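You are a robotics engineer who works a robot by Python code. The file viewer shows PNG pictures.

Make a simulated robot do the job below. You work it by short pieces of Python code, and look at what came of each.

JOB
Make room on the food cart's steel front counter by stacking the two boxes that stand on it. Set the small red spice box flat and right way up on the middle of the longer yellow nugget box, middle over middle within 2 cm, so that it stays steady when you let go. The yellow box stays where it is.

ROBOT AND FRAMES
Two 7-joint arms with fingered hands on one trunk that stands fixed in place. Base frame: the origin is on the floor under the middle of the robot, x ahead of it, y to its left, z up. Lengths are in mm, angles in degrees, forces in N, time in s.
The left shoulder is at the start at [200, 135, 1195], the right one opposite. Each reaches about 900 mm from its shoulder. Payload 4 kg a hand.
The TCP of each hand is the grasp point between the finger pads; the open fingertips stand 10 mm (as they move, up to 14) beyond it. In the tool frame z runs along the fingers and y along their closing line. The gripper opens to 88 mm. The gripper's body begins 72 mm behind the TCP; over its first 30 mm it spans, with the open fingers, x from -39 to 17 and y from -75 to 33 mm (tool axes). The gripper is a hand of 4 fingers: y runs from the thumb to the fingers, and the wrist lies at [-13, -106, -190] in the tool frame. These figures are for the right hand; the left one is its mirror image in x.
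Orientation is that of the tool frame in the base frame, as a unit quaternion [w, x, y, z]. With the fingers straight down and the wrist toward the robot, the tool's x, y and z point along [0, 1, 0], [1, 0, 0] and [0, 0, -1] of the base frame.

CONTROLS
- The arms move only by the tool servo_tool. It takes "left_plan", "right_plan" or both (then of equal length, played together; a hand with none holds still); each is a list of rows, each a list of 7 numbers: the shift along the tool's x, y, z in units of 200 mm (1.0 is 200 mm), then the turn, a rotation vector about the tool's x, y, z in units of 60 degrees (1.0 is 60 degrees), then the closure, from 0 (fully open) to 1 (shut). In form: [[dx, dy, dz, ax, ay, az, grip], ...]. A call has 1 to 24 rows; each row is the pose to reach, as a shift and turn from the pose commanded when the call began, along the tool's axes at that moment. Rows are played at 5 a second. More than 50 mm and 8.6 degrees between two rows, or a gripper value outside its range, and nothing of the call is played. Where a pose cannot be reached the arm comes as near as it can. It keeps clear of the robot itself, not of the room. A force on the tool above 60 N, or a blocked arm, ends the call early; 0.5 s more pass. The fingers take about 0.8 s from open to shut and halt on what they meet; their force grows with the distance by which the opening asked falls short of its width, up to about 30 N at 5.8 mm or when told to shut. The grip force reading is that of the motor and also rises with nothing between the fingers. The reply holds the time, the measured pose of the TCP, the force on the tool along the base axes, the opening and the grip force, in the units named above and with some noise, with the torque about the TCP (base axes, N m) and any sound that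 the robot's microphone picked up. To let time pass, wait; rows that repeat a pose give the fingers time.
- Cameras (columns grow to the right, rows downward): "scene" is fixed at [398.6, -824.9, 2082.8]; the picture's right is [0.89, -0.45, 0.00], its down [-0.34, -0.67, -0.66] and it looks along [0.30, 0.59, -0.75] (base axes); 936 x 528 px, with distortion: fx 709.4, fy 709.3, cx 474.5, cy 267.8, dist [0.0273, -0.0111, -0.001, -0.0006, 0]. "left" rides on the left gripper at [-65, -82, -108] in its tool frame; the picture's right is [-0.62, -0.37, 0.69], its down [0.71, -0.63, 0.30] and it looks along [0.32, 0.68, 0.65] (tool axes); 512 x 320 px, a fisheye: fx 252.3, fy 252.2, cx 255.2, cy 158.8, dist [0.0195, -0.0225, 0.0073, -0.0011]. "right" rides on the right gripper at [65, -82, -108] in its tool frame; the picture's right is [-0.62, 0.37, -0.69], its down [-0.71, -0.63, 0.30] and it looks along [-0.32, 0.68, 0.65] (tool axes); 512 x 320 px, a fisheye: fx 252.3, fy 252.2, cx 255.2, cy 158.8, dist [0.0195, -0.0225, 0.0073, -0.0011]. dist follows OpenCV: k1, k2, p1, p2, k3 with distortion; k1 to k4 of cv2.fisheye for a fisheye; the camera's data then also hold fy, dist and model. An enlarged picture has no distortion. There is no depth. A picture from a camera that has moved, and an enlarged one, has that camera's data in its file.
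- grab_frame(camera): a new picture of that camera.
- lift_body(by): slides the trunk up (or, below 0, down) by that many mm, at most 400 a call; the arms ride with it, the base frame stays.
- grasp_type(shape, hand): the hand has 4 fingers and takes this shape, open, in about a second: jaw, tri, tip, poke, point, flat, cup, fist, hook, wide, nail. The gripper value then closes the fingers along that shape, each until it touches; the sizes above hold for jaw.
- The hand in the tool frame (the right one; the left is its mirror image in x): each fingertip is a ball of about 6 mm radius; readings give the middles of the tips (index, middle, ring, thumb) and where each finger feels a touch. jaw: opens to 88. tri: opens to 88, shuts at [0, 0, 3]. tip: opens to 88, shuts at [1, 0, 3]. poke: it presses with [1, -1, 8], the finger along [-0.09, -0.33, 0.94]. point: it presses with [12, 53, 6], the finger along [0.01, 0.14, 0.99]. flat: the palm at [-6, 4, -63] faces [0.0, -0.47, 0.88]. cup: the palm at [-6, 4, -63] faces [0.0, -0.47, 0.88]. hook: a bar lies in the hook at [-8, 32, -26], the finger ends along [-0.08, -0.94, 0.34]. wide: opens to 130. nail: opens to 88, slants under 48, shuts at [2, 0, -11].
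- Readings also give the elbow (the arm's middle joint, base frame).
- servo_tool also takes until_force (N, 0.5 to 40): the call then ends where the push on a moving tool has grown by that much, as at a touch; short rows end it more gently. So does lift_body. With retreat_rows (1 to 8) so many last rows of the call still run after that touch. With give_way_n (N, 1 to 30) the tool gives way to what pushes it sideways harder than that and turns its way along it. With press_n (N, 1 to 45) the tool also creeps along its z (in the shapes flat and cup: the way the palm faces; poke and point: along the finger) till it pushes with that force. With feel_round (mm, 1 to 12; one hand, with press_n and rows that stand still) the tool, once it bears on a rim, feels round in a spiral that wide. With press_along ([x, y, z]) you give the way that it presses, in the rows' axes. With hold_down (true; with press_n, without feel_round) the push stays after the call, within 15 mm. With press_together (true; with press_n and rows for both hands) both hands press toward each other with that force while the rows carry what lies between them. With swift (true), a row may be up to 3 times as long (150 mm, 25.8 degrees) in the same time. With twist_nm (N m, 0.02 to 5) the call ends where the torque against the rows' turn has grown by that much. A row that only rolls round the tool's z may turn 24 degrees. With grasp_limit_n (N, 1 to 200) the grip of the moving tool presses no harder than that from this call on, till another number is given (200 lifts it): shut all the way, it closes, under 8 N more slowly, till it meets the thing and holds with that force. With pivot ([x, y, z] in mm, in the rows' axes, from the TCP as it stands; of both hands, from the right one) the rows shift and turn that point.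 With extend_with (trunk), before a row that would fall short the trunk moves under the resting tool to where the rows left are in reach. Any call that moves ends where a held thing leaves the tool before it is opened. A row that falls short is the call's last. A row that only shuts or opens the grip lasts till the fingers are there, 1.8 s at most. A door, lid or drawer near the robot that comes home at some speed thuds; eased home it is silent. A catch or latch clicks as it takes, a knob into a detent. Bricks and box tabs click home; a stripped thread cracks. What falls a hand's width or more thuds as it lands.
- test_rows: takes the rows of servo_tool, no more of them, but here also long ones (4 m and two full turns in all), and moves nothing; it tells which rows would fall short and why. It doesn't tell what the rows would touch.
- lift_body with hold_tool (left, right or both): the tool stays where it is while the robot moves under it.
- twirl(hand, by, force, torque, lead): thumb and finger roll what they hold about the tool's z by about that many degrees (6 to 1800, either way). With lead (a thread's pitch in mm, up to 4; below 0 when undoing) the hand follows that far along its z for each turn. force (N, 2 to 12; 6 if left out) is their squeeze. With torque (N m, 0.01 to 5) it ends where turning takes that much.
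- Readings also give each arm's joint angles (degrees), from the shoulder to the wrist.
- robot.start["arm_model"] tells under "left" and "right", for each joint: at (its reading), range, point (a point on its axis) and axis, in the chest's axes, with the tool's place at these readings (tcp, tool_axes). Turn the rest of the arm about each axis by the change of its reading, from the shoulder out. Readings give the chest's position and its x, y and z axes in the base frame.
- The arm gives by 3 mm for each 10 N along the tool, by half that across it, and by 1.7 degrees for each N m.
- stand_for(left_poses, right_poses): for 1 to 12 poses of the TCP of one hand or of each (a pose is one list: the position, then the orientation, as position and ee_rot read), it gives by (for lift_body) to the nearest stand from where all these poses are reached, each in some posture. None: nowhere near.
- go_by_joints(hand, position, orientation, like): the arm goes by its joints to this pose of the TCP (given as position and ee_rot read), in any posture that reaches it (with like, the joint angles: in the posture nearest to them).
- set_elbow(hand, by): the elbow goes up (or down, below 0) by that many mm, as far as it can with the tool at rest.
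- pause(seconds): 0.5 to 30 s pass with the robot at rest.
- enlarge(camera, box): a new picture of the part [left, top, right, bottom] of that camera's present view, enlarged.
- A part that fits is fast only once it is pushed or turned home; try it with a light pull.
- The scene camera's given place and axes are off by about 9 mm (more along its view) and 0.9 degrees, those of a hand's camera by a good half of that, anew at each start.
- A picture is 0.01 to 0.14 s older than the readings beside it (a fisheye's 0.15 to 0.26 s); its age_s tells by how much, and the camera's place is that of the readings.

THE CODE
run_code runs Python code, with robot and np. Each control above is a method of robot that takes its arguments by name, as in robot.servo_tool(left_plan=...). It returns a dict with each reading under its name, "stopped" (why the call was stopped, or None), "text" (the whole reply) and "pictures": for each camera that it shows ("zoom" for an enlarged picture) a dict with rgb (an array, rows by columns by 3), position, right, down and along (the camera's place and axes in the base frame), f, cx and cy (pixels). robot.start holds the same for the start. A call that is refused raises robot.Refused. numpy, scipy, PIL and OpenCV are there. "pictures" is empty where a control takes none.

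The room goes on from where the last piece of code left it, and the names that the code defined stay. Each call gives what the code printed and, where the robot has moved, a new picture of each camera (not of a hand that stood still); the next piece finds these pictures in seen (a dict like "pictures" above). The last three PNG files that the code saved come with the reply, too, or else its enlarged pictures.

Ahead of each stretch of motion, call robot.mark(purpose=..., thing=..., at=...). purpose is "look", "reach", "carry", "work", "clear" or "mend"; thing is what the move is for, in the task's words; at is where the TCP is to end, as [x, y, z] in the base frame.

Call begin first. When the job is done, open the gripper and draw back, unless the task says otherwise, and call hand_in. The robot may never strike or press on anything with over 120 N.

Request:
begin()

```text
The code runs in /workdir/runs/start0.
t: 0.0
left_position: [589.4, 101.4, 1330.4]
left_ee_rot: [0.0, 0.707, 0.707, 0.0]
left_contact_force: [0.1, -0.1, -1.0]
left_wrist_torque: [-0.03, 0.0, -0.01]
left_width: 87.8
left_grip_force: 0.0
left_shape: jaw
left_fingertips: [[-5.6, 49.3, 2.0], [8.6, 50.3, 3.1], [23.1, 50.1, 0.2], [0.3, -50.0, 2.1]]
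left_joint angles: [-2.2, -11.8, 1.7, 114.4, -3.2, 40.5, 5.8]
left_elbow: [163.1, 135.1, 1553.0]
right_position: [441.5, -317.5, 1338.9]
right_ee_rot: [-0.001, 0.707, 0.708, 0.0]
right_contact_force: [-0.4, 0.6, 0.7]
right_wrist_torque: [0.02, 0.02, -0.01]
right_width: 87.7
right_grip_force: 0.1
right_shape: jaw
right_fingertips: [[5.2, 48.5, 2.2], [-9.1, 50.1, 3.2], [-22.7, 50.5, 0.2], [0.6, -49.9, 1.1]]
right_joint angles: [34.1, -20.3, -14.9, 119.1, 26.3, 57.8, -58.9]
right_elbow: [118.5, -91.5, 1544.4]
trunk travel left (down, up): [-650.0, 120.0]
chest position: [200.7, 0.1, 1194.5]
chest axes: [[1.0, -0.0002, -0.0009], [0.0002, 1.0, 0.0001], [0.0009, -0.0001, 1.0]]
at 0 s; pictures: scene, right, left
```

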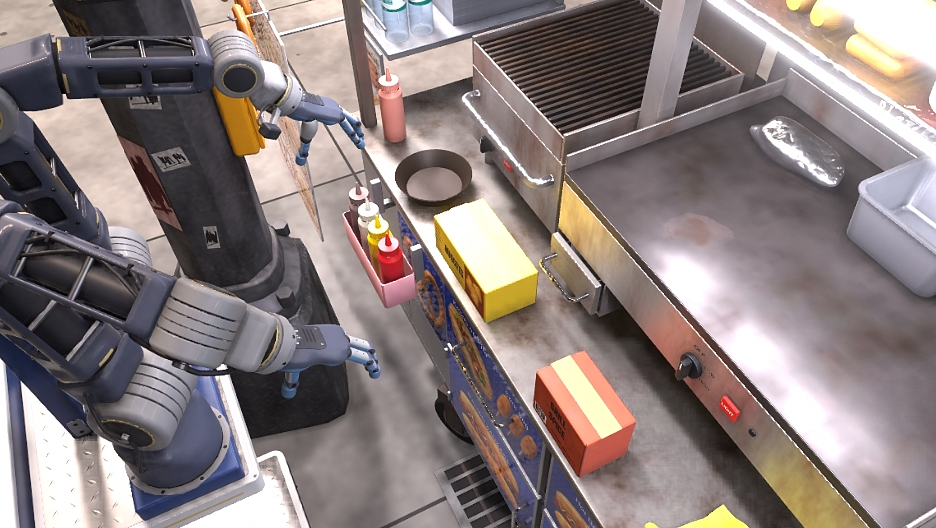

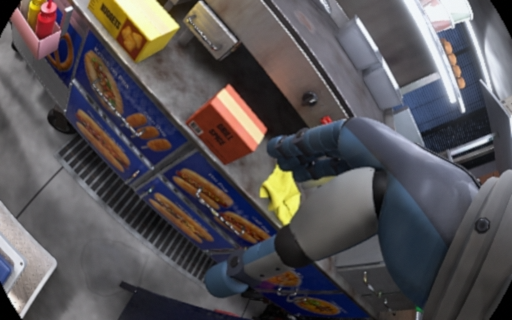

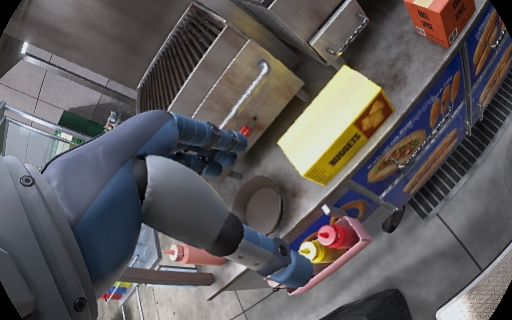

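```python
import numpy as np, cv2
from PIL import Image
print(robot.start.keys())
for k,v in robot.start['pictures'].items():
    print(k,{a:(b if a!='rgb' else b.shape) for a,b in v.items()})
Z={}
Z['s_red']=robot.enlarge(camera='scene',box=[510,335,670,490])['pictures']['zoom']
Z['s_yel']=robot.enlarge(camera='scene',box=[410,180,570,335])['pictures']['zoom']
for k,v in Z.items():
    print(k,{a:(b if a!='rgb' else b.shape) for a,b in v.items()})
    Image.fromarray(v['rgb']).save(k+'.png')
print(robot.start['arm_model'])
```

```text
dict_keys(['stopped', 'text', 't', 'left_position', 'left_ee_rot', 'left_contact_force', 'left_wrist_torque', 'left_width', 'left_grip_force', 'left_shape', 'left_fingertips', 'left_joint angles', 'left_elbow', 'right_position', 'right_ee_rot', 'right_contact_force', 'right_wrist_torque', 'right_width', 'right_grip_force', 'right_shape', 'right_fingertips', 'right_joint angles', 'right_elbow', 'trunk travel left (down, up)', 'chest position', 'chest axes', 'pictures', 'arm_model'])
scene {'position': array([ 398.6, -824.9, 2082.8]), 'right': array([ 0.8922, -0.4516,  0.    ]), 'down': array([-0.3392, -0.6701, -0.6602]), 'along': array([ 0.2982,  0.5891, -0.7511]), 'f': 709.4, 'cx': 474.5, 'cy': 267.8, 'fy': 709.3, 'dist': array([ 0.0273, -0.0111, -0.001 , -0.0006,  0.    ]), 'model': 'radial', 'age_s': 0.105, 'rgb': (528, 936, 3)}
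right {'position': array([ 358.6, -253. , 1448.3]), 'right': array([ 0.3686, -0.6207,  0.692 ]), 'down': array([-0.6316, -0.7135, -0.3035]), 'along': array([ 0.6821, -0.3251, -0.655 ]), 'f': 252.3, 'cx': 255.2, 'cy': 158.8, 'fy': 252.2, 'dist': array([ 0.0195, -0.0225,  0.0073, -0.0011]), 'model': 'fisheye', 'age_s': 0.186, 'rgb': (320, 512, 3)}
left {'position': array([ 508.7,   37.3, 1439.2]), 'right': array([-0.3694, -0.6192, -0.693 ]), 'down': array([-0.6304,  0.7149, -0.3028]), 'along': array([ 0.6828,  0.3249, -0.6543]), 'f': 252.3, 'cx': 255.2, 'cy': 158.8, 'fy': 252.2, 'dist': array([ 0.0195, -0.0225,  0.0073, -0.0011]), 'model': 'fisheye', 'age_s': 0.242, 'rgb': (320, 512, 3)}
s_red {'position': array([ 398.6, -824.9, 2082.8]), 'right': array([ 0.8922, -0.4516,  0.    ]), 'down': array([-0.3392, -0.6701, -0.6602]), 'along': array([ 0.2982,  0.5891, -0.7511]), 'f': 2410.2, 'cx': 76.1, 'cy': -228.2, 'age_s': 0.105, 'rgb': (526, 936, 3)}
s_yel {'position': array([ 398.6, -824.9, 2082.8]), 'right': array([ 0.8922, -0.4516,  0.    ]), 'down': array([-0.3392, -0.6701, -0.6602]), 'along': array([ 0.2982,  0.5891, -0.7511]), 'f': 2406.4, 'cx': 415.4, 'cy': 297.6, 'age_s': 0.105, 'rgb': (526, 936, 3)}
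{'left': {'at': [-2.21, -11.78, 1.74, 114.43, -3.19, 40.46, 5.76], 'range': [[-124.0, 124.0], [-84.0, 118.0], [-147.0, 147.0], [2.0, 147.0], [-164.0, 164.0], [-115.0, 115.0], [-172.0, 172.0]], 'point': [[-1.0, 135.1, -149.5], [-1.1, 135.1, 0.5], [-23.3, 136.0, 106.3], [-38.8, 135.4, 360.8], [68.8, 128.0, 374.6], [280.4, 113.8, 327.2], [322.6, 113.8, 271.3]], 'axis': [[-0.0009, 0.0001, 1.0], [0.0386, 0.9993, 0.0], [0.2049, -0.008, -0.9787], [0.0684, 0.9976, 0.0062], [-0.9737, 0.0654, 0.2182], [0.0804, 0.9949, 0.0604], [-0.6025, 0.0002, 0.7981]], 'slides': [False, False, False, False, False, False, False], 'tcp': [386.5, 101.1, 137.4], 'tool_axes': [[0.0002, 1.0, -0.0001], [1.0, -0.0002, 0.0009], [0.0009, -0.0001, -1.0]]}, 'right': {'at': [34.09, -20.32, -14.9, 119.11, 26.3, 57.77, -58.92], 'range': [[-124.0, 124.0], [-84.0, 118.0], [-147.0, 147.0], [2.0, 147.0], [-164.0, 164.0], [-115.0, 115.0], [-172.0, 172.0]], 'point': [[-1.0, -134.9, -149.5], [-1.1, -134.9, 0.5], [-32.3, -113.9, 101.8], [-82.6, -91.4, 350.8], [-12.5, -172.2, 370.6], [133.0, -329.7, 335.3], [175.2, -329.7, 279.4]], 'axis': [[0.0009, -0.0001, -1.0], [0.5606, 0.8281, 0.0005], [-0.2884, 0.1947, 0.9375], [0.7414, 0.6651, 0.0899], [0.6697, -0.7246, -0.1624], [0.6836, 0.5162, 0.516], [0.6025, -0.0001, -0.7981]], 'slides': [False, False, False, False, False, False, False], 'tcp': [239.1, -317.1, 145.5], 'tool_axes': [[0.0001, 1.0, 0.0], [1.0, -0.0001, 0.0009], [0.0009, 0.0, -1.0]]}}
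at 0 s; pictures: s_red.png, s_yel.png
```

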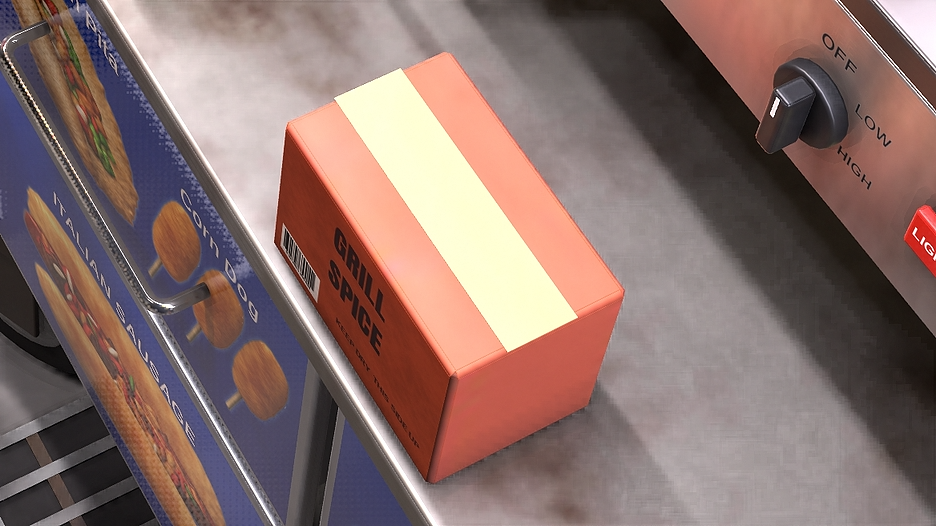

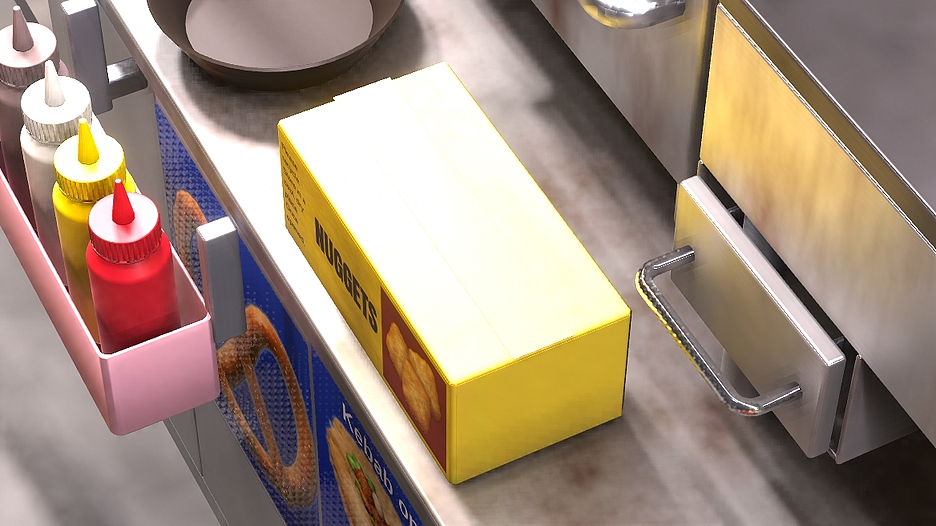

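```python
Z['r_red']=robot.enlarge(camera='right',box=[170,70,290,180])['pictures']['zoom']
Z['l_yel']=robot.enlarge(camera='left',box=[265,55,410,195])['pictures']['zoom']
Z['r_yel']=robot.enlarge(camera='right',box=[75,0,195,75])['pictures']['zoom']
Z['l_red']=robot.enlarge(camera='left',box=[390,0,490,60])['pictures']['zoom']
for k in ['r_red','l_yel','r_yel','l_red']:
    v=Z[k]
    print(k,{a:(b if a!='rgb' else b.shape) for a,b in v.items()})
for k in ['r_red','l_yel','r_yel']:
    Image.fromarray(Z[k]['rgb']).save(k+'.png')
```

```text
r_red {'position': array([ 358.6, -253. , 1448.3]), 'right': array([ 0.3686, -0.6207,  0.692 ]), 'down': array([-0.6316, -0.7135, -0.3035]), 'along': array([ 0.6821, -0.3251, -0.655 ]), 'f': 1003.2, 'cx': 367.0, 'cy': 403.2, 'age_s': 0.186, 'rgb': (512, 512, 3)}
l_yel {'position': array([ 508.7,   37.3, 1439.2]), 'right': array([-0.3694, -0.6192, -0.693 ]), 'down': array([-0.6304,  0.7149, -0.3028]), 'along': array([ 0.6828,  0.3249, -0.6543]), 'f': 719.2, 'cx': -28.4, 'cy': 377.6, 'age_s': 0.242, 'rgb': (512, 512, 3)}
r_yel {'position': array([ 358.6, -253. , 1448.3]), 'right': array([ 0.3686, -0.6207,  0.692 ]), 'down': array([-0.6316, -0.7135, -0.3035]), 'along': array([ 0.6821, -0.3251, -0.655 ]), 'f': 645.4, 'cx': 674.5, 'cy': 666.5, 'age_s': 0.186, 'rgb': (512, 512, 3)}
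l_red {'position': array([ 508.7,   37.3, 1439.2]), 'right': array([-0.3694, -0.6192, -0.693 ]), 'down': array([-0.6304,  0.7149, -0.3028]), 'along': array([ 0.6828,  0.3249, -0.6543]), 'f': 303.6, 'cx': -139.3, 'cy': 650.9, 'age_s': 0.242, 'rgb': (512, 512, 3)}
at 0 s; pictures: r_red.png, l_yel.png, r_yel.png
```

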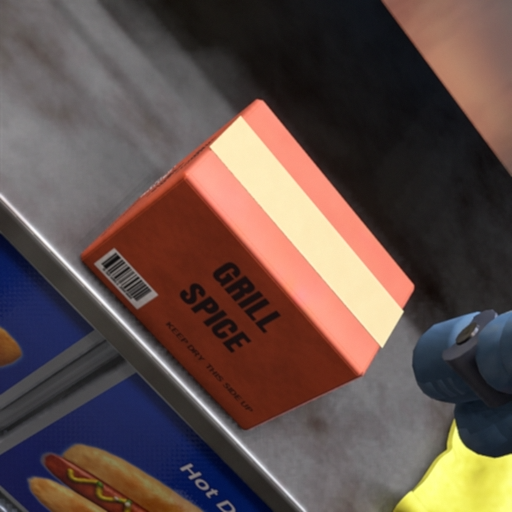

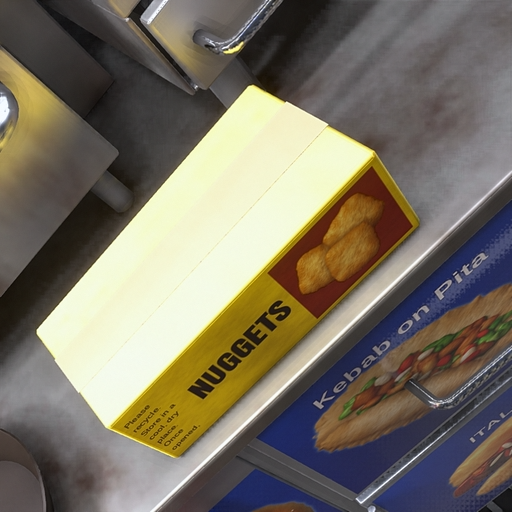

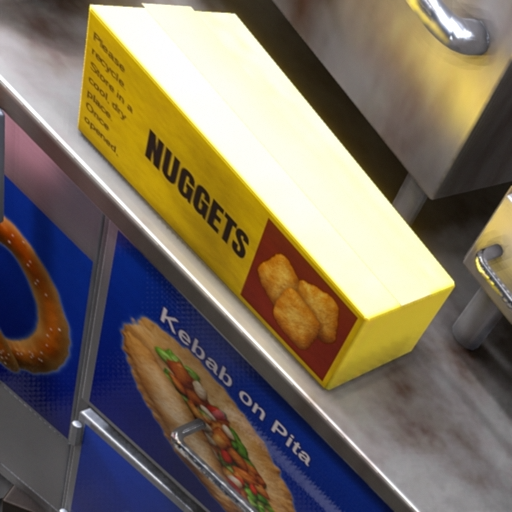

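```python
Image.fromarray(Z['l_red']['rgb']).save('l_red.png')
from scipy.optimize import least_squares
from scipy.spatial.transform import Rotation as Rot
obs={
's_red':('r',{'tNL':(288,123),'tFL':(449,51),'tFR':(625,290),'tNR':(454,374),'bNL':(274,243),'bNR':(430,484),'bFR':(588,406)}),
'r_red':('r',{'tNL':(186,175),'tFL':(259,98),'tFR':(416,287),'tNR':(362,376),'bNL':(80,258),'bNR':(246,430)}),
's_yel':('y',{'tNL':(278,122),'tFL':(444,62),'tFR':(631,311),'tNR':(451,385),'bNL':(285,225),'bNR':(452,485),'bFR':(622,414)}),
'l_yel':('y',{'tNL':(108,428),'tFL':(35,332),'tFR':(252,84),'tNR':(375,152),'bNR':(420,225),'bNL':(178,458)}),
'r_yel':('y',{'tNL':(90,5),'tFL':(236,13),'tFR':(455,285),'tNR':(362,319),'bNL':(79,129),'bNR':(327,390),'bFR':(412,350)}),
}
def corner(b,z0,n):
    cx,cy,yaw,w,l,h=b
    p=np.array([(-1 if n[1]=='N' else 1)*w/2,(1 if n[2]=='L' else -1)*l/2])
    c,s=np.cos(np.radians(yaw)),np.sin(np.radians(yaw))
    return np.array([cx+c*p[0]-s*p[1],cy+s*p[0]+c*p[1],z0+(h if n[0]=='t' else 0)])
def camR(c): return np.array([c['right'],c['down'],c['along']]).T
def proj(c,P,e=np.zeros(6)):
    R=camR(c); pos=c['position']+R@e[:3]
    R=R@Rot.from_rotvec(np.radians(e[3:])).as_matrix()
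    q=R.T@(P-pos)
    return np.array([c['cx']+c['f']*q[0]/q[2],c['cy']+c['f']*q[1]/q[2]])
ci={'s':0,'r':1,'l':2}
def res(x):
    B={'r':x[0:6],'y':x[6:12]}; z0=x[12]; E=x[13:].reshape(3,6)
    r=[]
    for k,(b,pts) in obs.items():
        for n,uv in pts.items():
            r+=list((proj(Z[k],corner(B[b],z0,n),E[ci[k[0]]])-uv)/2.0)
    r+=list(E[0]/np.array([5,5,8,.5,.5,.5]))
    r+=list(E[1]/np.array([3,3,4,.3,.3,.3]))+list(E[2]/np.array([3,3,4,.3,.3,.3]))
    return np.array(r)
x0=np.r_[750,-350,0,90,140,100, 750,0,0,100,240,80, 950,np.zeros(18)]
S=least_squares(res,x0)
np.set_printoptions(precision=2,suppress=True,linewidth=150)
print(S.cost,S.x[:6],S.x[6:12],S.x[12]);print(S.x[13:].reshape(3,6))
cov=np.linalg.inv(S.jac.T@S.jac);print(np.sqrt(np.diag(cov))[:13])
print(S.fun*2)
```

```text
11.800166690938049 [ 831.78 -355.67    0.34   95.77  155.37  117.1 ] [849.68  48.41   0.18 116.74 235.73  95.32] 936.3302024554463
[[ 0.48  2.26 -4.18 -0.16 -0.48  0.08]
 [ 0.5  -2.94  2.23  0.02 -0.18  0.22]
 [ 1.44  1.44 -3.02 -0.05  0.16  0.14]]
[4.32 3.04 0.32 1.09 1.41 1.5  4.69 3.5  0.26 1.23 2.1  1.19 5.62]
[-0.75  0.11 -0.82  0.01  0.22  1.06  1.59  1.05  0.5  -1.02 -0.39  0.56 -0.25 -1.94 -0.22 -1.25  2.32  1.12 -1.04 -0.41  0.26 -0.89 -0.24  0.69
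 -1.76  1.02 -0.56 -0.71  0.54  0.12  0.3   1.03  0.74 -1.46 -0.19  0.71 -0.94 -0.05 -0.18  0.59 -0.05  0.11  0.49 -1.01 -1.14  0.57  1.13  1.09
  1.15 -1.38 -1.46  0.87  0.23  0.73 -0.72  1.8  -0.16 -1.22  4.06 -0.82 -0.49 -1.18 -1.39 -0.47 -1.23 -0.28  0.19  0.9  -1.05 -0.65 -1.9   0.31
  0.33 -1.96  1.11  0.16 -1.2   1.47  0.96  0.96 -1.51 -0.34  1.08  0.92]
at 0 s; pictures: l_red.png
```

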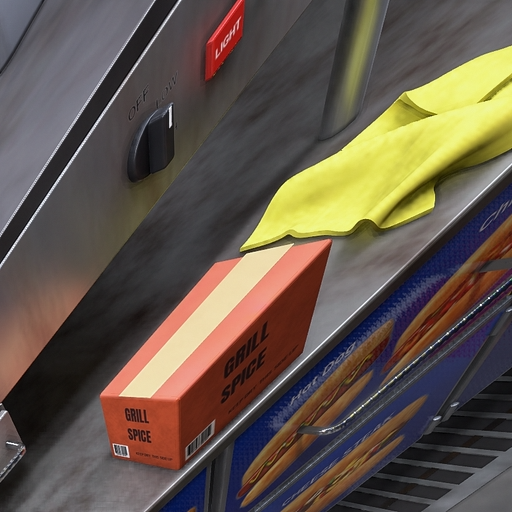

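```python
obs['l_red']=('r',{'tNL':(180,400),'tFL':(99,396),'tFR':(216,262),'tNR':(333,239),'bNL':(180,471),'bFL':(113,459),'bNR':(303,358)})
S=least_squares(res,S.x)
print(S.cost,S.x[:6],S.x[6:12],S.x[12]);E=S.x[13:].reshape(3,6);print(E)
cov=np.linalg.inv(S.jac.T@S.jac);print(np.sqrt(np.diag(cov))[:13])
def ray(c,uv,e=np.zeros(6)):
    R=camR(c); pos=c['position']+R@e[:3]
    R=R@Rot.from_rotvec(np.radians(e[3:])).as_matrix()
    d=R@np.array([(uv[0]-c['cx'])/c['f'],(uv[1]-c['cy'])/c['f'],1]);return pos,d/np.linalg.norm(d)
def tri(L):
    A=np.zeros((3,3));b=np.zeros(3);rs=[]
    for k,uv in L:
        p,d=ray(Z[k],uv,E[ci[k[0]]]);M=np.eye(3)-np.outer(d,d);A+=M;b+=M@p;rs.append((p,M))
    P=np.linalg.solve(A,b);return P,[round(float(np.linalg.norm(M@(P-p))),1) for p,M in rs]
print('knob mark',tri([('s_red',(775,108)),('l_red',(171,118))]))
print('drawer handle right foot',tri([('s_yel',(688,256)),('l_yel',(203,40)),('r_yel',(497,250))]))
print('grill handle end',tri([('s_yel',(672,5)),('r_yel',(478,38))]))
def rows_for(hand_pos,hand_q,pts,grip):
    R=Rot.from_quat(np.r_[hand_q[1:],hand_q[0]]).as_matrix()
    return [list(R.T@(np.array(p)-hand_pos)/200)+[0,0,0,g] for p,g in zip(pts,np.broadcast_to(grip,len(pts)))]
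p0=np.array(robot.start['right_position']);q0=np.array(robot.start['right_ee_rot'])
pts=[[832,-356,1110],[832,-356,1020],[832,-356,1150],[850,-150,1155],[850,48,1150],[850,48,1115],[850,48,1200],[780,-100,1250]]
print(robot.test_rows(right_plan=rows_for(p0,q0,pts,0))['text'])
z=robot.enlarge(camera='scene',box=[230,290,400,410])['pictures']['zoom'];Image.fromarray(z['rgb']).save('hand_r.png')
z=robot.enlarge(camera='scene',box=[200,20,400,180])['pictures']['zoom'];Image.fromarray(z['rgb']).save('hand_l.png')
```

```text
15.955474343680978 [ 832.17 -356.11    0.3    96.09  155.74  117.53] [850.25  48.05   0.19 116.84 235.93  95.75] 935.1973078232626
[[ 0.14  1.63 -5.   -0.21 -0.44  0.1 ]
 [ 0.26 -2.96  2.57 -0.02 -0.17  0.23]
 [ 1.55  1.25 -3.21 -0.06  0.19  0.03]]
[4.26 3.   0.3  1.03 1.35 1.38 4.61 3.33 0.26 1.22 2.08 1.17 5.57]
knob mark (array([ 931.02, -438.98, 1186.05]), [1.7, 1.7])
drawer handle right foot (array([ 942.54,  -71.66, 1065.03]), [0.5, 1.1, 1.4])
grill handle end (array([ 993.68,   44.57, 1143.74]), [1.6, 1.6])
every row is in reach
right fingertips at the last pose, as now bent (base frame): [[828.0, -95.0, 1249.0], [829.0, -109.0, 1248.0], [829.0, -123.0, 1251.0], [729.0, -100.0, 1250.0]]
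at 0 s; pictures: scene, hand_r.png, hand_l.png
```

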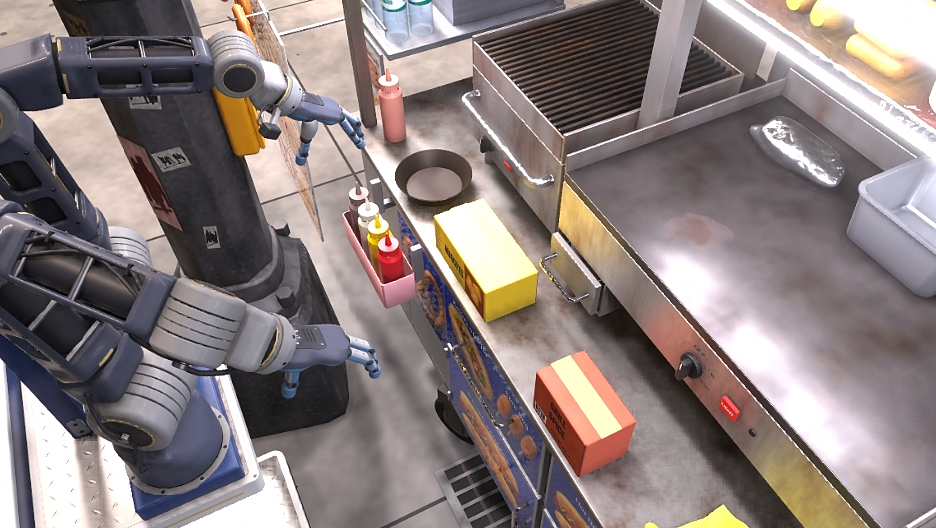

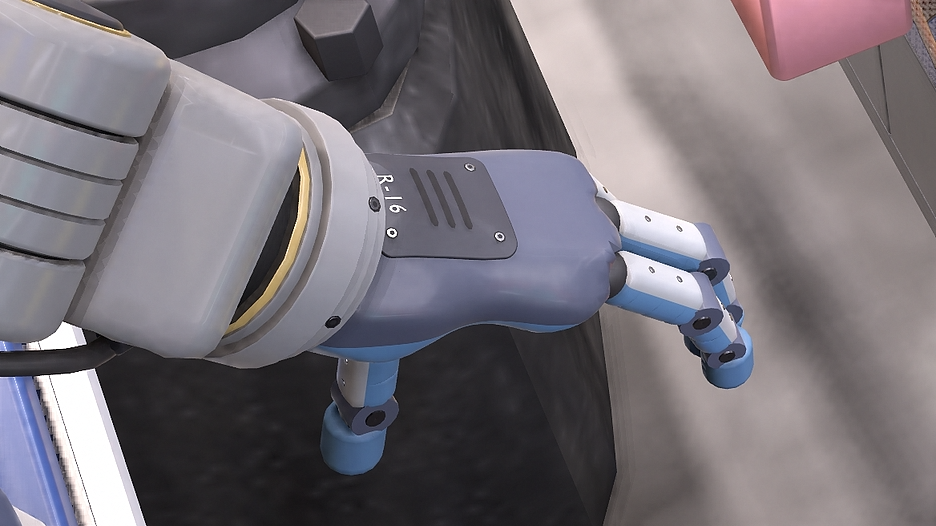

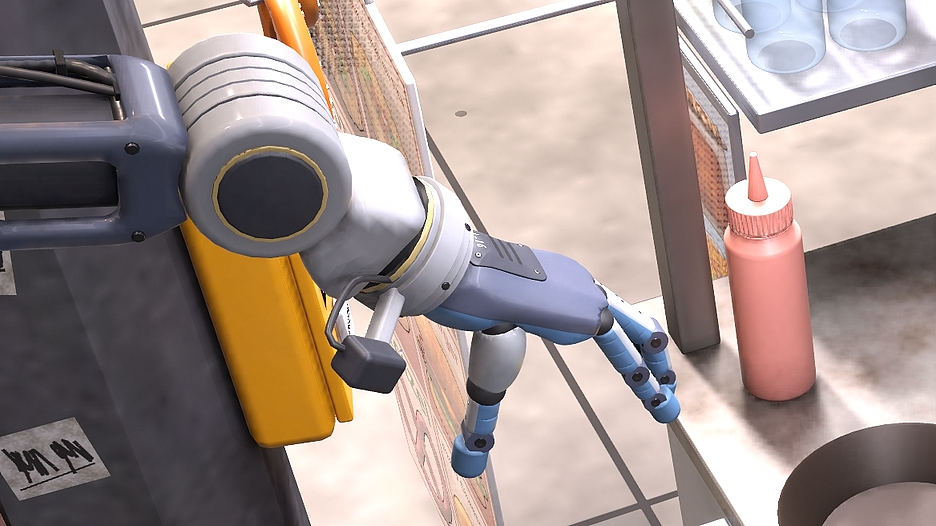

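```python
def bez(ctrl,n,ease=True):
    ctrl=np.array(ctrl,float);t=np.linspace(0,1,400)
    from math import comb
    k=len(ctrl)-1
    C=sum(comb(k,i)*((1-t)**(k-i)*t**i)[:,None]*ctrl[i] for i in range(k+1))
    s=np.r_[0,np.cumsum(np.linalg.norm(np.diff(C,axis=0),axis=1))]
    w=np.ones(n)
    if ease:
        w[0]=.4;w[1]=.75;w[-1]=.3;w[-2]=.6;w[-3]=.85
    u=np.cumsum(w)/w.sum()*s[-1]
    return np.array([np.interp(u,s,C[:,j]) for j in range(3)]).T
Rd=np.array([[0,1,0],[1,0,0],[0,0,-1.]]).T
def rows(cmd,pts,grip):
    return [[float(a) for a in Rd.T@(np.array(p)-cmd)/200]+[0,0,0,float(g)] for p,g in zip(pts,np.broadcast_to(grip,len(pts)))]
cmd=p0.copy()
tgt=np.array([831,-354,1085.])
pts=bez([cmd,[640,-337,1280],[826,-354,1220],tgt],14)
print(np.linalg.norm(np.diff(np.vstack([cmd,pts]),axis=0),axis=1))
robot.mark(purpose='reach',thing='small red spice box',at=[831,-354,1022])
r=robot.grasp_type(shape='wide',hand='right');print(r['text'])
r=robot.servo_tool(right_plan=rows(cmd,pts,0));print(r['text']);cmd=tgt.copy()
```

```text
[16.62 31.16 41.54 41.54 41.54 41.54 41.54 41.53 41.52 41.5  41.45 35.22 24.89 12.46]
t: 0.9
left_position: [589.7, 101.9, 1330.6]
left_ee_rot: [0.0, 0.707, 0.707, 0.0]
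left_contact_force: [-0.7, 0.5, 0.3]
left_wrist_torque: [0.01, 0.0, -0.01]
left_width: 87.8
left_grip_force: 0.0
left_shape: jaw
left_fingertips: [[-5.6, 49.3, 2.0], [8.6, 50.3, 3.1], [23.1, 50.1, 0.2], [0.3, -50.0, 2.1]]
left_joint angles: [-2.2, -11.7, 1.7, 114.3, -3.1, 40.6, 5.7]
left_elbow: [163.1, 135.1, 1553.0]
right_position: [442.0, -317.1, 1339.2]
right_ee_rot: [-0.001, 0.707, 0.708, 0.0]
right_contact_force: [0.6, 0.3, 0.7]
right_wrist_torque: [0.04, -0.01, 0.01]
right_width: 119.3
right_grip_force: 0.1
right_shape: wide
right_fingertips: [[4.7, 68.3, -8.1], [-8.7, 69.9, -10.1], [-22.7, 68.0, -12.5], [-0.1, -71.1, -12.4]]
right_joint angles: [34.1, -20.3, -14.8, 119.0, 26.2, 57.8, -58.8]
right_elbow: [118.5, -91.5, 1544.4]
trunk travel left (down, up): [-650.0, 120.0]
chest position: [200.7, 0.1, 1194.5]
chest axes: [[1.0, 0.0, -0.0009], [0.0, 1.0, 0.0001], [0.0009, -0.0001, 1.0]]
t: 5.0
left_position: [589.8, 101.5, 1330.6]
left_ee_rot: [0.0, 0.707, 0.707, 0.0]
left_contact_force: [-1.1, -0.9, -0.2]
left_wrist_torque: [0.01, 0.01, -0.02]
left_width: 87.8
left_grip_force: 0.0
left_shape: jaw
left_fingertips: [[-5.6, 49.3, 2.0], [8.6, 50.3, 3.1], [23.1, 50.1, 0.2], [0.3, -50.0, 2.1]]
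left_joint angles: [-2.2, -11.8, 1.7, 114.4, -3.1, 40.6, 5.7]
left_elbow: [161.9, 136.6, 1555.2]
right_position: [830.7, -354.7, 1085.6]
right_ee_rot: [-0.001, 0.707, 0.708, 0.0]
right_contact_force: [0.1, -0.1, 0.1]
right_wrist_torque: [0.01, 0.0, 0.01]
right_width: 129.5
right_grip_force: 0.0
right_shape: wide
right_fingertips: [[4.6, 70.0, -12.5], [-8.9, 71.0, -11.6], [-23.1, 71.1, -14.9], [0.7, -71.0, -13.2]]
right_joint angles: [23.3, 45.8, -1.1, 77.2, 34.8, 26.6, -51.0]
right_elbow: [461.9, -248.1, 1418.5]
right joints allow a turn about the tool's z of: [110.0, -60.0]
trunk travel left (down, up): [-650.0, 120.0]
chest position: [201.6, -0.3, 1194.2]
chest axes: [[1.0, 0.0, -0.0014], [0.0, 1.0, 0.0002], [0.0014, -0.0002, 1.0]]
at 5 s; pictures: scene, right
```

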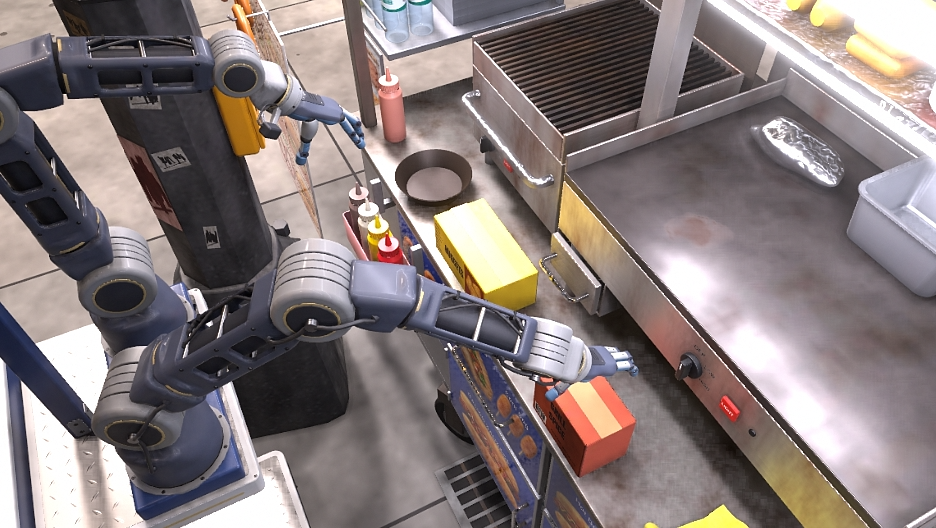

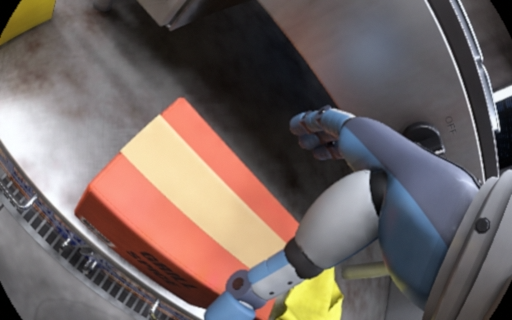

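```python
def projF(c,P,e=np.zeros(6)):
    R=camR(c); pos=c['position']+R@e[:3]
    R=R@Rot.from_rotvec(np.radians(e[3:])).as_matrix()
    q=R.T@(np.array(P)-pos)
    if c.get('model')=='fisheye':
        r=np.hypot(q[0],q[1]);th=np.arctan2(r,q[2]);k=c['dist']
        td=th*(1+k[0]*th**2+k[1]*th**4+k[2]*th**6+k[3]*th**8)
        return np.array([c['cx']+c['f']*td*q[0]/r,c['cy']+c['fy']*td*q[1]/r])
    if c.get('model')=='radial':
        return cv2.projectPoints(q[None],np.zeros(3),np.zeros(3),np.array([[c['f'],0,c['cx']],[0,c['fy'],c['cy']],[0,0,1]]),c['dist'])[0].ravel()
    return np.array([c['cx']+c['f']*q[0]/q[2],c['cy']+c['f']*q[1]/q[2]])
names=[a+b+c for a in 'tb' for b in 'NF' for c in 'LR']
def overlay(c,boxes,e,fn,sc=2):
    im=cv2.resize(c['rgb'],None,fx=sc,fy=sc,interpolation=cv2.INTER_CUBIC)
    for b,z0 in boxes:
        for i,n in enumerate(names):
            for m in names[i+1:]:
                if sum(a!=bb for a,bb in zip(n,m))==1:
                    A,B=corner(b,z0,n),corner(b,z0,m)
                    pl=np.array([(projF(c,A+(B-A)*t,e)+.5)*sc-.5 for t in np.linspace(0,1,12)])
                    cv2.polylines(im,[np.round(pl*16).astype(np.int32)],False,(0,255,0),1,cv2.LINE_AA,4)
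    Image.fromarray(im).save(fn)
overlay(seen['right'],[(S.x[:6],S.x[12])],E[1],'ov.png')
Z['r_red2']=robot.enlarge(camera='right',box=[60,80,320,320])['pictures']['zoom'];Image.fromarray(Z['r_red2']['rgb']).save('r_red2.png')
for n in names: print(n,proj(Z['r_red2'],corner(S.x[:6],S.x[12],n),E[1]))
Z['s_h']=robot.enlarge(camera='scene',box=[510,315,680,485])['pictures']['zoom'];Image.fromarray(Z['s_h']['rgb']).save('s_h.png')
for t in r['right_fingertips']: print(proj(Z['s_h'],np.array(r['right_position'])+Rd@t,E[0]))
```

```text
tNL [127.59 205.89]
tNR [419.18 420.62]
tFL [298.28  70.28]
tFR [468.26 253.83]
bNL [ 96.69 250.5 ]
bNR [300.97 386.65]
bFL [223.46 144.64]
bFR [362.91 269.33]
[549.99 144.73]
[565.82 164.03]
[582.47 180.89]
[325.71 254.02]
at 5 s; pictures: ov.png, r_red2.png, s_h.png
```

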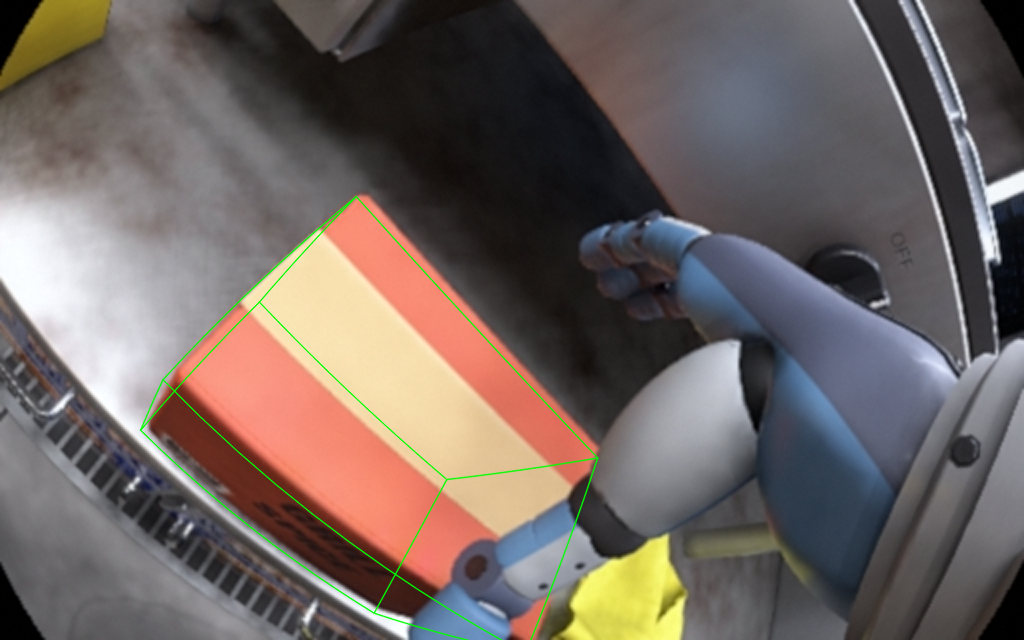

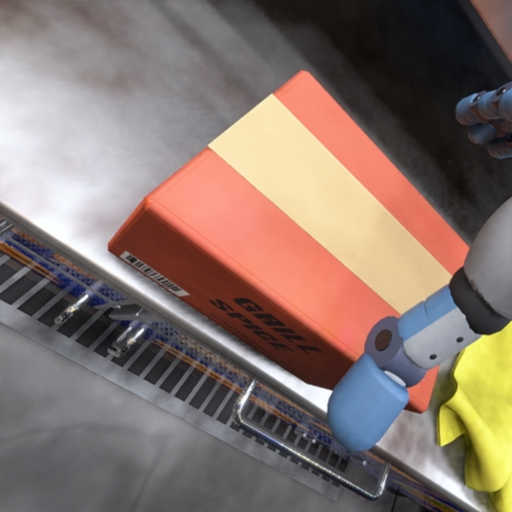

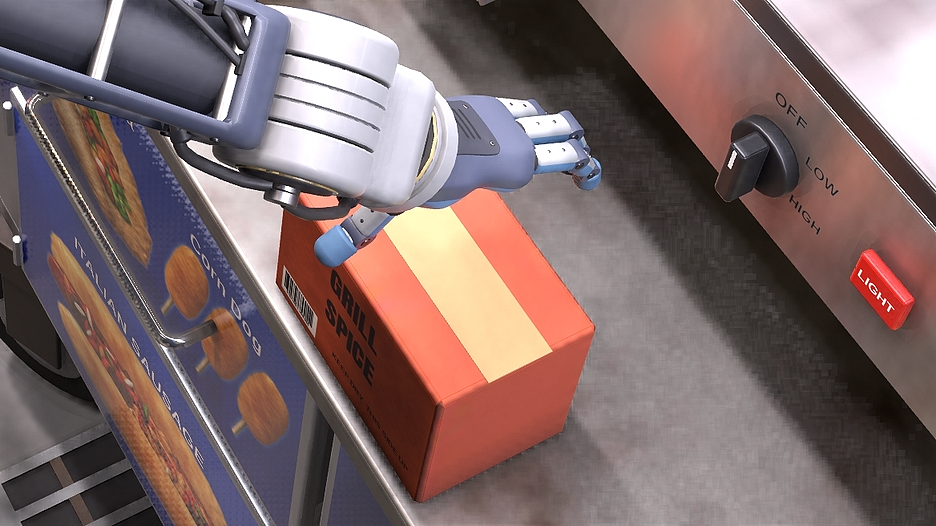

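```python
obs['r_red2']=('r',{'tNL':(146,200),'tFL':(304,68),'tNR':(424,414),'bNL':(107,249)})
S=least_squares(res,S.x)
print(S.cost,S.x[:6],S.x[6:12],S.x[12]);E=S.x[13:].reshape(3,6);print(E)
cov=np.linalg.inv(S.jac.T@S.jac);print(np.sqrt(np.diag(cov))[:13])
print(S.fun[-26:-18]*2)
print('drawer handle', tri([('s_yel',(648,272)),('r_yel',(481,257))]))
print('knob mark',tri([('s_red',(775,108)),('l_red',(171,118))]))
```

```text
19.484929645612624 [ 835.84 -358.43    0.16   96.7   156.69  118.32] [854.63  48.17   0.12 117.65 237.28  96.27] 932.8371642872642
[[  1.5    1.77 -10.77  -0.2   -0.34   0.14]
 [ -1.29  -2.19   2.01  -0.01   0.12   0.36]
 [  0.65   0.55  -2.36   0.03   0.14   0.04]]
[2.64 2.39 0.24 0.75 0.78 1.08 3.11 2.42 0.24 0.85 1.09 0.92 3.33]
[-1.7   0.95  1.26  1.95  0.5  -1.54 -0.95 -1.68]
drawer handle (array([ 919.93,  -73.69, 1065.07]), [0.6, 0.6])
knob mark (array([ 934.91, -441.9 , 1185.44]), [1.7, 1.7])
at 5 s; pictures: none, as the robot has not moved
```

```python
zl=robot.enlarge(camera='scene',box=[200,20,400,180])['pictures']['zoom']
pl=np.array(r['left_position'])
def onplane(c,uv,e,ax,val):
    p,d=ray(c,uv,e);return p+d*(val-p[ax])/d[ax]
for n,uv,yy in [('knuckle',(604,320),-16),('pip',(637,376),-14),('dip',(657,403),-12),('tip',(668,411),-6),('thbase',(497,335),0),('thmid',(485,392),0),('thip',(481,442),-7),('thtip',(468,465),0)]:
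    print(n,Rd.T@(onplane(zl,uv,E[0],1,pl[1]+yy)-pl))
```

```text
knuckle [-16.    28.69 -67.49]
pip [-14.    40.59 -28.  ]
dip [-12.    48.93  -6.51]
tip [-6.   55.52  5.41]
thbase [  0.   -20.26 -64.79]
thmid [  0.   -32.06 -34.57]
thip [ -7.   -40.78 -11.64]
thtip [  0.   -48.57   5.38]
at 5 s; pictures: 017_zoom.png
```

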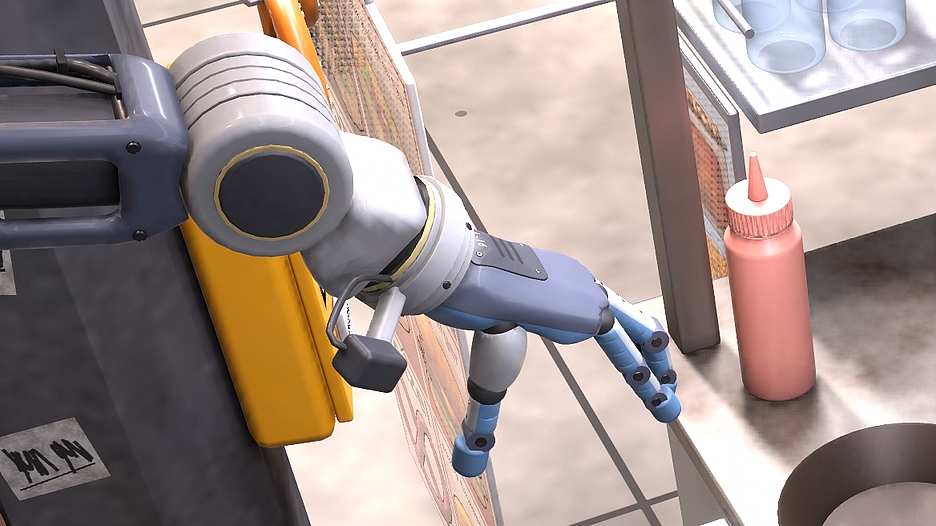

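```python
pr=np.array(r['right_position'])
Z['r_th']=robot.enlarge(camera='right',box=[190,150,400,320])['pictures']['zoom'];Image.fromarray(Z['r_th']['rgb']).save('r_th.png')
Z['r_f']=robot.enlarge(camera='right',box=[275,85,385,185])['pictures']['zoom'];Image.fromarray(Z['r_f']['rgb']).save('r_f.png')
Z['s_h2']=robot.enlarge(camera='scene',box=[535,335,650,410])['pictures']['zoom'];Image.fromarray(Z['s_h2']['rgb']).save('s_h2.png')
for k in ['r_th','r_f','s_h2']:
    print(k,[proj(Z[k],pr+Rd@t,E[ci[k[0]]]) for t in r['right_fingertips']])
```

```text
r_th [array([216.1 ,   5.52]), array([234.39,  30.15]), array([260.74,  52.68]), array([ 35.  , 433.01])]
r_f [array([ 69.66, 246.8 ]), array([108.8 , 299.53]), array([165.21, 347.75]), array([-317.98, 1161.82])]
s_h2 [array([651.66, 183.68]), array([687.26, 227.08]), array([724.66, 264.96]), array([146.69, 430.02])]
at 5 s; pictures: r_th.png, r_f.png, s_h2.png
```

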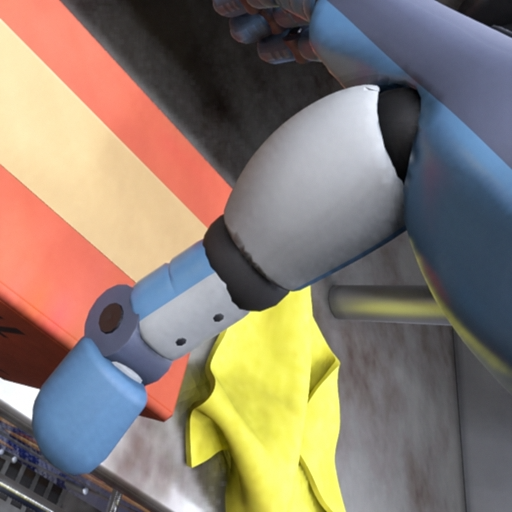

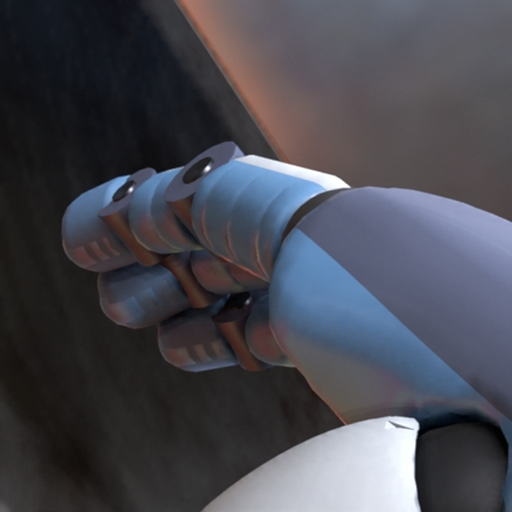

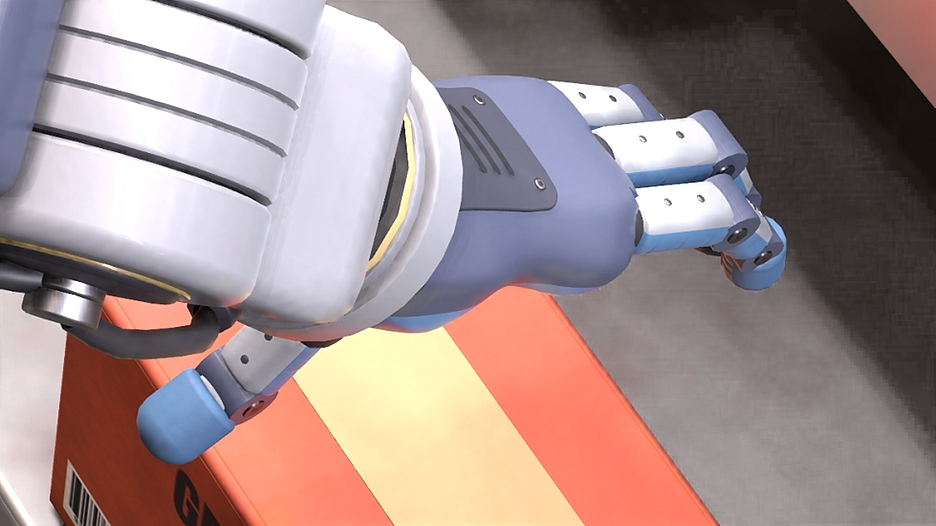

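```python
def toolplane(c,uv,e,p,xt):
    return Rd.T@(onplane(c,uv,e,1,p[1]+xt)-p)
print('wide, right cam')
for n,uv,xt in [('base',(395,135),0),('mid',(245,262),0),('iphub',(111,318),7),('tip',(75,425),0)]:
    print(n,toolplane(Z['r_th'],uv,E[1],pr,xt))
for n,uv,xt in [('pip',(200,170),12),('dip',(125,190),11),('tip',(97,228),5)]:
    print(n,toolplane(Z['r_f'],uv,E[1],pr,xt))
print('wide, scene')
for n,uv,xt in [('iphub',(254,409),-7),('tip',(172,425),0),('ringpip',(738,235),-30),('ringdip',(764,258),-29),('ringtip',(752,268),-23)]:
    print(n,toolplane(Z['s_h2'],uv,E[0],pr,xt))
Z['l_th']=robot.enlarge(camera='left',box=[130,100,330,310])['pictures']['zoom'];Image.fromarray(Z['l_th']['rgb']).save('l_th.png')
print([proj(Z['l_th'],pl+Rd@t,E[2]) for t in r['left_fingertips']])
Z['s_l']=robot.enlarge(camera='scene',box=[280,90,380,175])['pictures']['zoom'];Image.fromarray(Z['s_l']['rgb']).save('s_l.png')
print([proj(Z['s_l'],pl+Rd@t,E[0]) for t in r['left_fingertips']])
```

```text
wide, right cam
base [  0.   -12.48 -78.39]
mid [  0.   -36.87 -51.58]
iphub [  7.   -51.94 -29.64]
tip [  0.   -67.85 -22.68]
pip [ 12.    56.7  -46.94]
dip [ 11.    66.12 -30.15]
tip [  5.    71.3  -18.57]
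wide, scene
iphub [ -7.   -47.42 -16.15]
tip [  0.   -64.59 -11.71]
ringpip [-30.    64.87 -41.52]
ringdip [-29.    76.55 -22.32]
ringtip [-23.    80.4   -7.01]
[array([301.88, 110.65]), array([280.07, 137.76]), array([251.83, 163.14]), array([433.09, 388.9 ])]
[array([637.16, 338.03]), array([622.8 , 310.55]), array([602.2 , 272.55]), array([277.1 , 434.96])]
at 5 s; pictures: l_th.png, s_l.png
```

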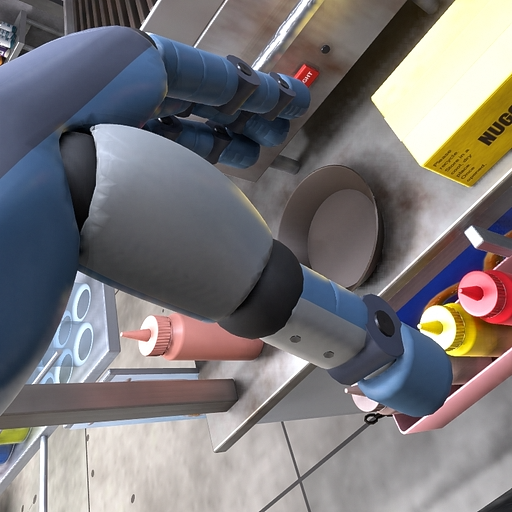

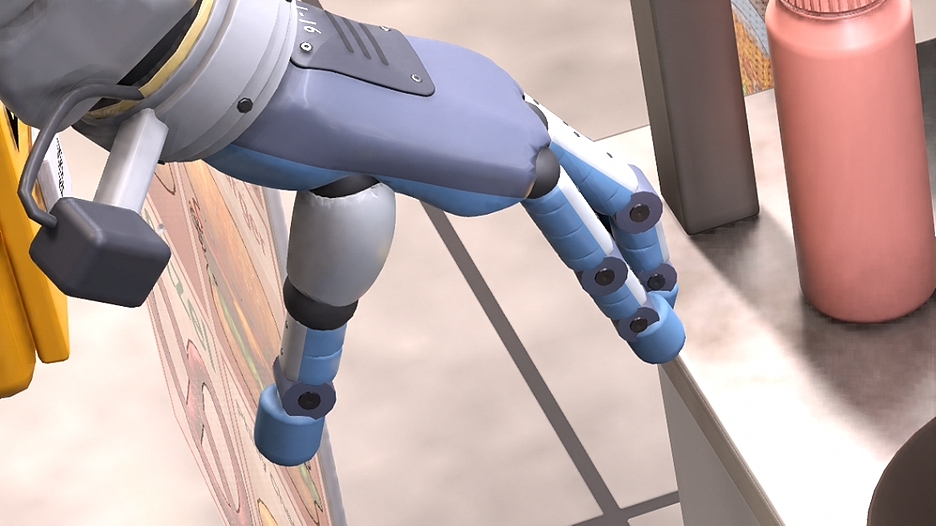

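```python
tgt=np.array([833.5,-356,1035.])
robot.mark(purpose='reach',thing='small red spice box',at=list(tgt))
pts=[cmd+(tgt-cmd)*u for u in (.25,.62,.9,1,1,1)]
r=robot.servo_tool(right_plan=rows(cmd,pts,[0,0,0,0,1,1]),grasp_limit_n=20);print(r['text']);cmd=tgt.copy()
```

```text
t: 8.5
left_position: [589.8, 101.5, 1330.5]
left_ee_rot: [0.0, 0.707, 0.707, 0.0]
left_contact_force: [0.0, 0.5, -0.2]
left_mean force: [-0.28, 0.06, 0.2]
left_wrist_torque: [-0.02, 0.0, -0.04]
left_width: 87.8
left_grip_force: 0.1
left_shape: jaw
left_fingertips: [[-5.6, 49.3, 2.0], [8.6, 50.3, 3.1], [23.1, 50.1, 0.2], [0.3, -50.0, 2.1]]
left_joint angles: [-2.2, -11.8, 1.7, 114.4, -3.1, 40.6, 5.7]
left_elbow: [161.8, 134.6, 1555.6]
right_position: [833.1, -357.5, 1038.9]
right_ee_rot: [0.0, 0.705, 0.709, 0.002]
right_contact_force: [2.4, -1.3, 4.9]
right_mean force: [1.13, -0.66, 4.29]
right_wrist_torque: [0.11, 0.0, 0.18]
right_width: 92.1
right_grip_force: 20.0
right_shape: wide
right_fingertips: [[5.6, 51.9, 0.6], [-8.5, 47.7, 3.3], [-23.3, 47.7, 0.5], [0.2, -58.8, -2.5]]
right_touch: [[6.4, 44.7, -11.3], [-9.7, 43.7, 2.6], [-23.1, 44.0, -0.3], [0.7, -54.6, -12.3]]
right_joint angles: [26.0, 50.2, 3.1, 77.9, 36.1, 21.4, -55.1]
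right_elbow: [469.8, -267.2, 1397.6]
right joints allow a turn about the tool's z of: [120.0, -60.0]
trunk travel left (down, up): [-650.0, 120.0]
chest position: [201.5, -0.3, 1194.3]
chest axes: [[1.0, 0.0, -0.0013], [0.0, 1.0, 0.0002], [0.0013, -0.0002, 1.0]]
at 9 s; pictures: scene, right
```

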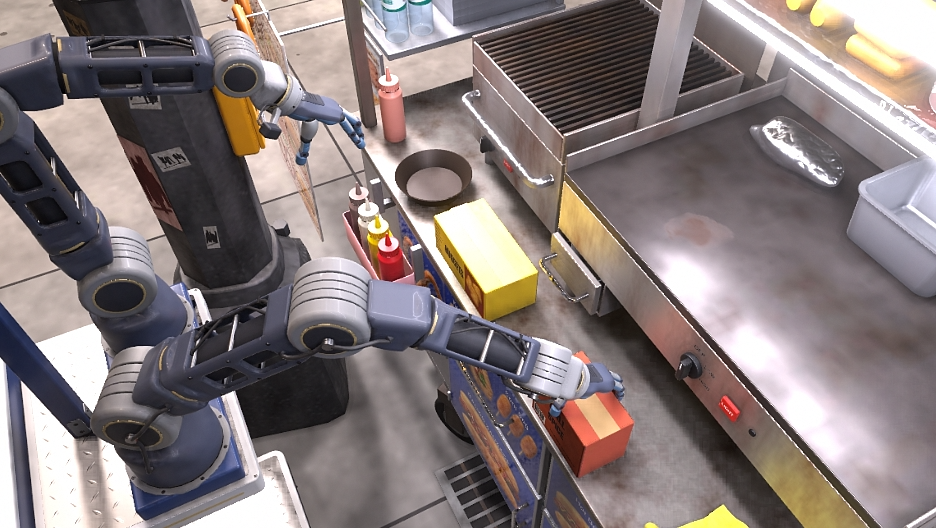

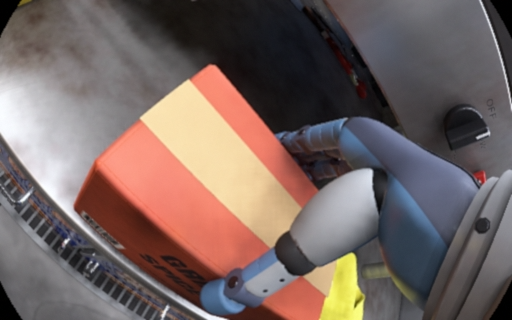

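```python
Z['s_g']=robot.enlarge(camera='scene',box=[510,335,670,490])['pictures']['zoom'];Image.fromarray(Z['s_g']['rgb']).save('s_g.png')
Z['r_g']=robot.enlarge(camera='right',box=[60,50,340,320])['pictures']['zoom'];Image.fromarray(Z['r_g']['rgb']).save('r_g.png')
overlay(seen['right'],[(S.x[:6],S.x[12])],E[1],'ov.png')
```

```text
at 9 s; pictures: s_g.png, r_g.png, ov.png
```

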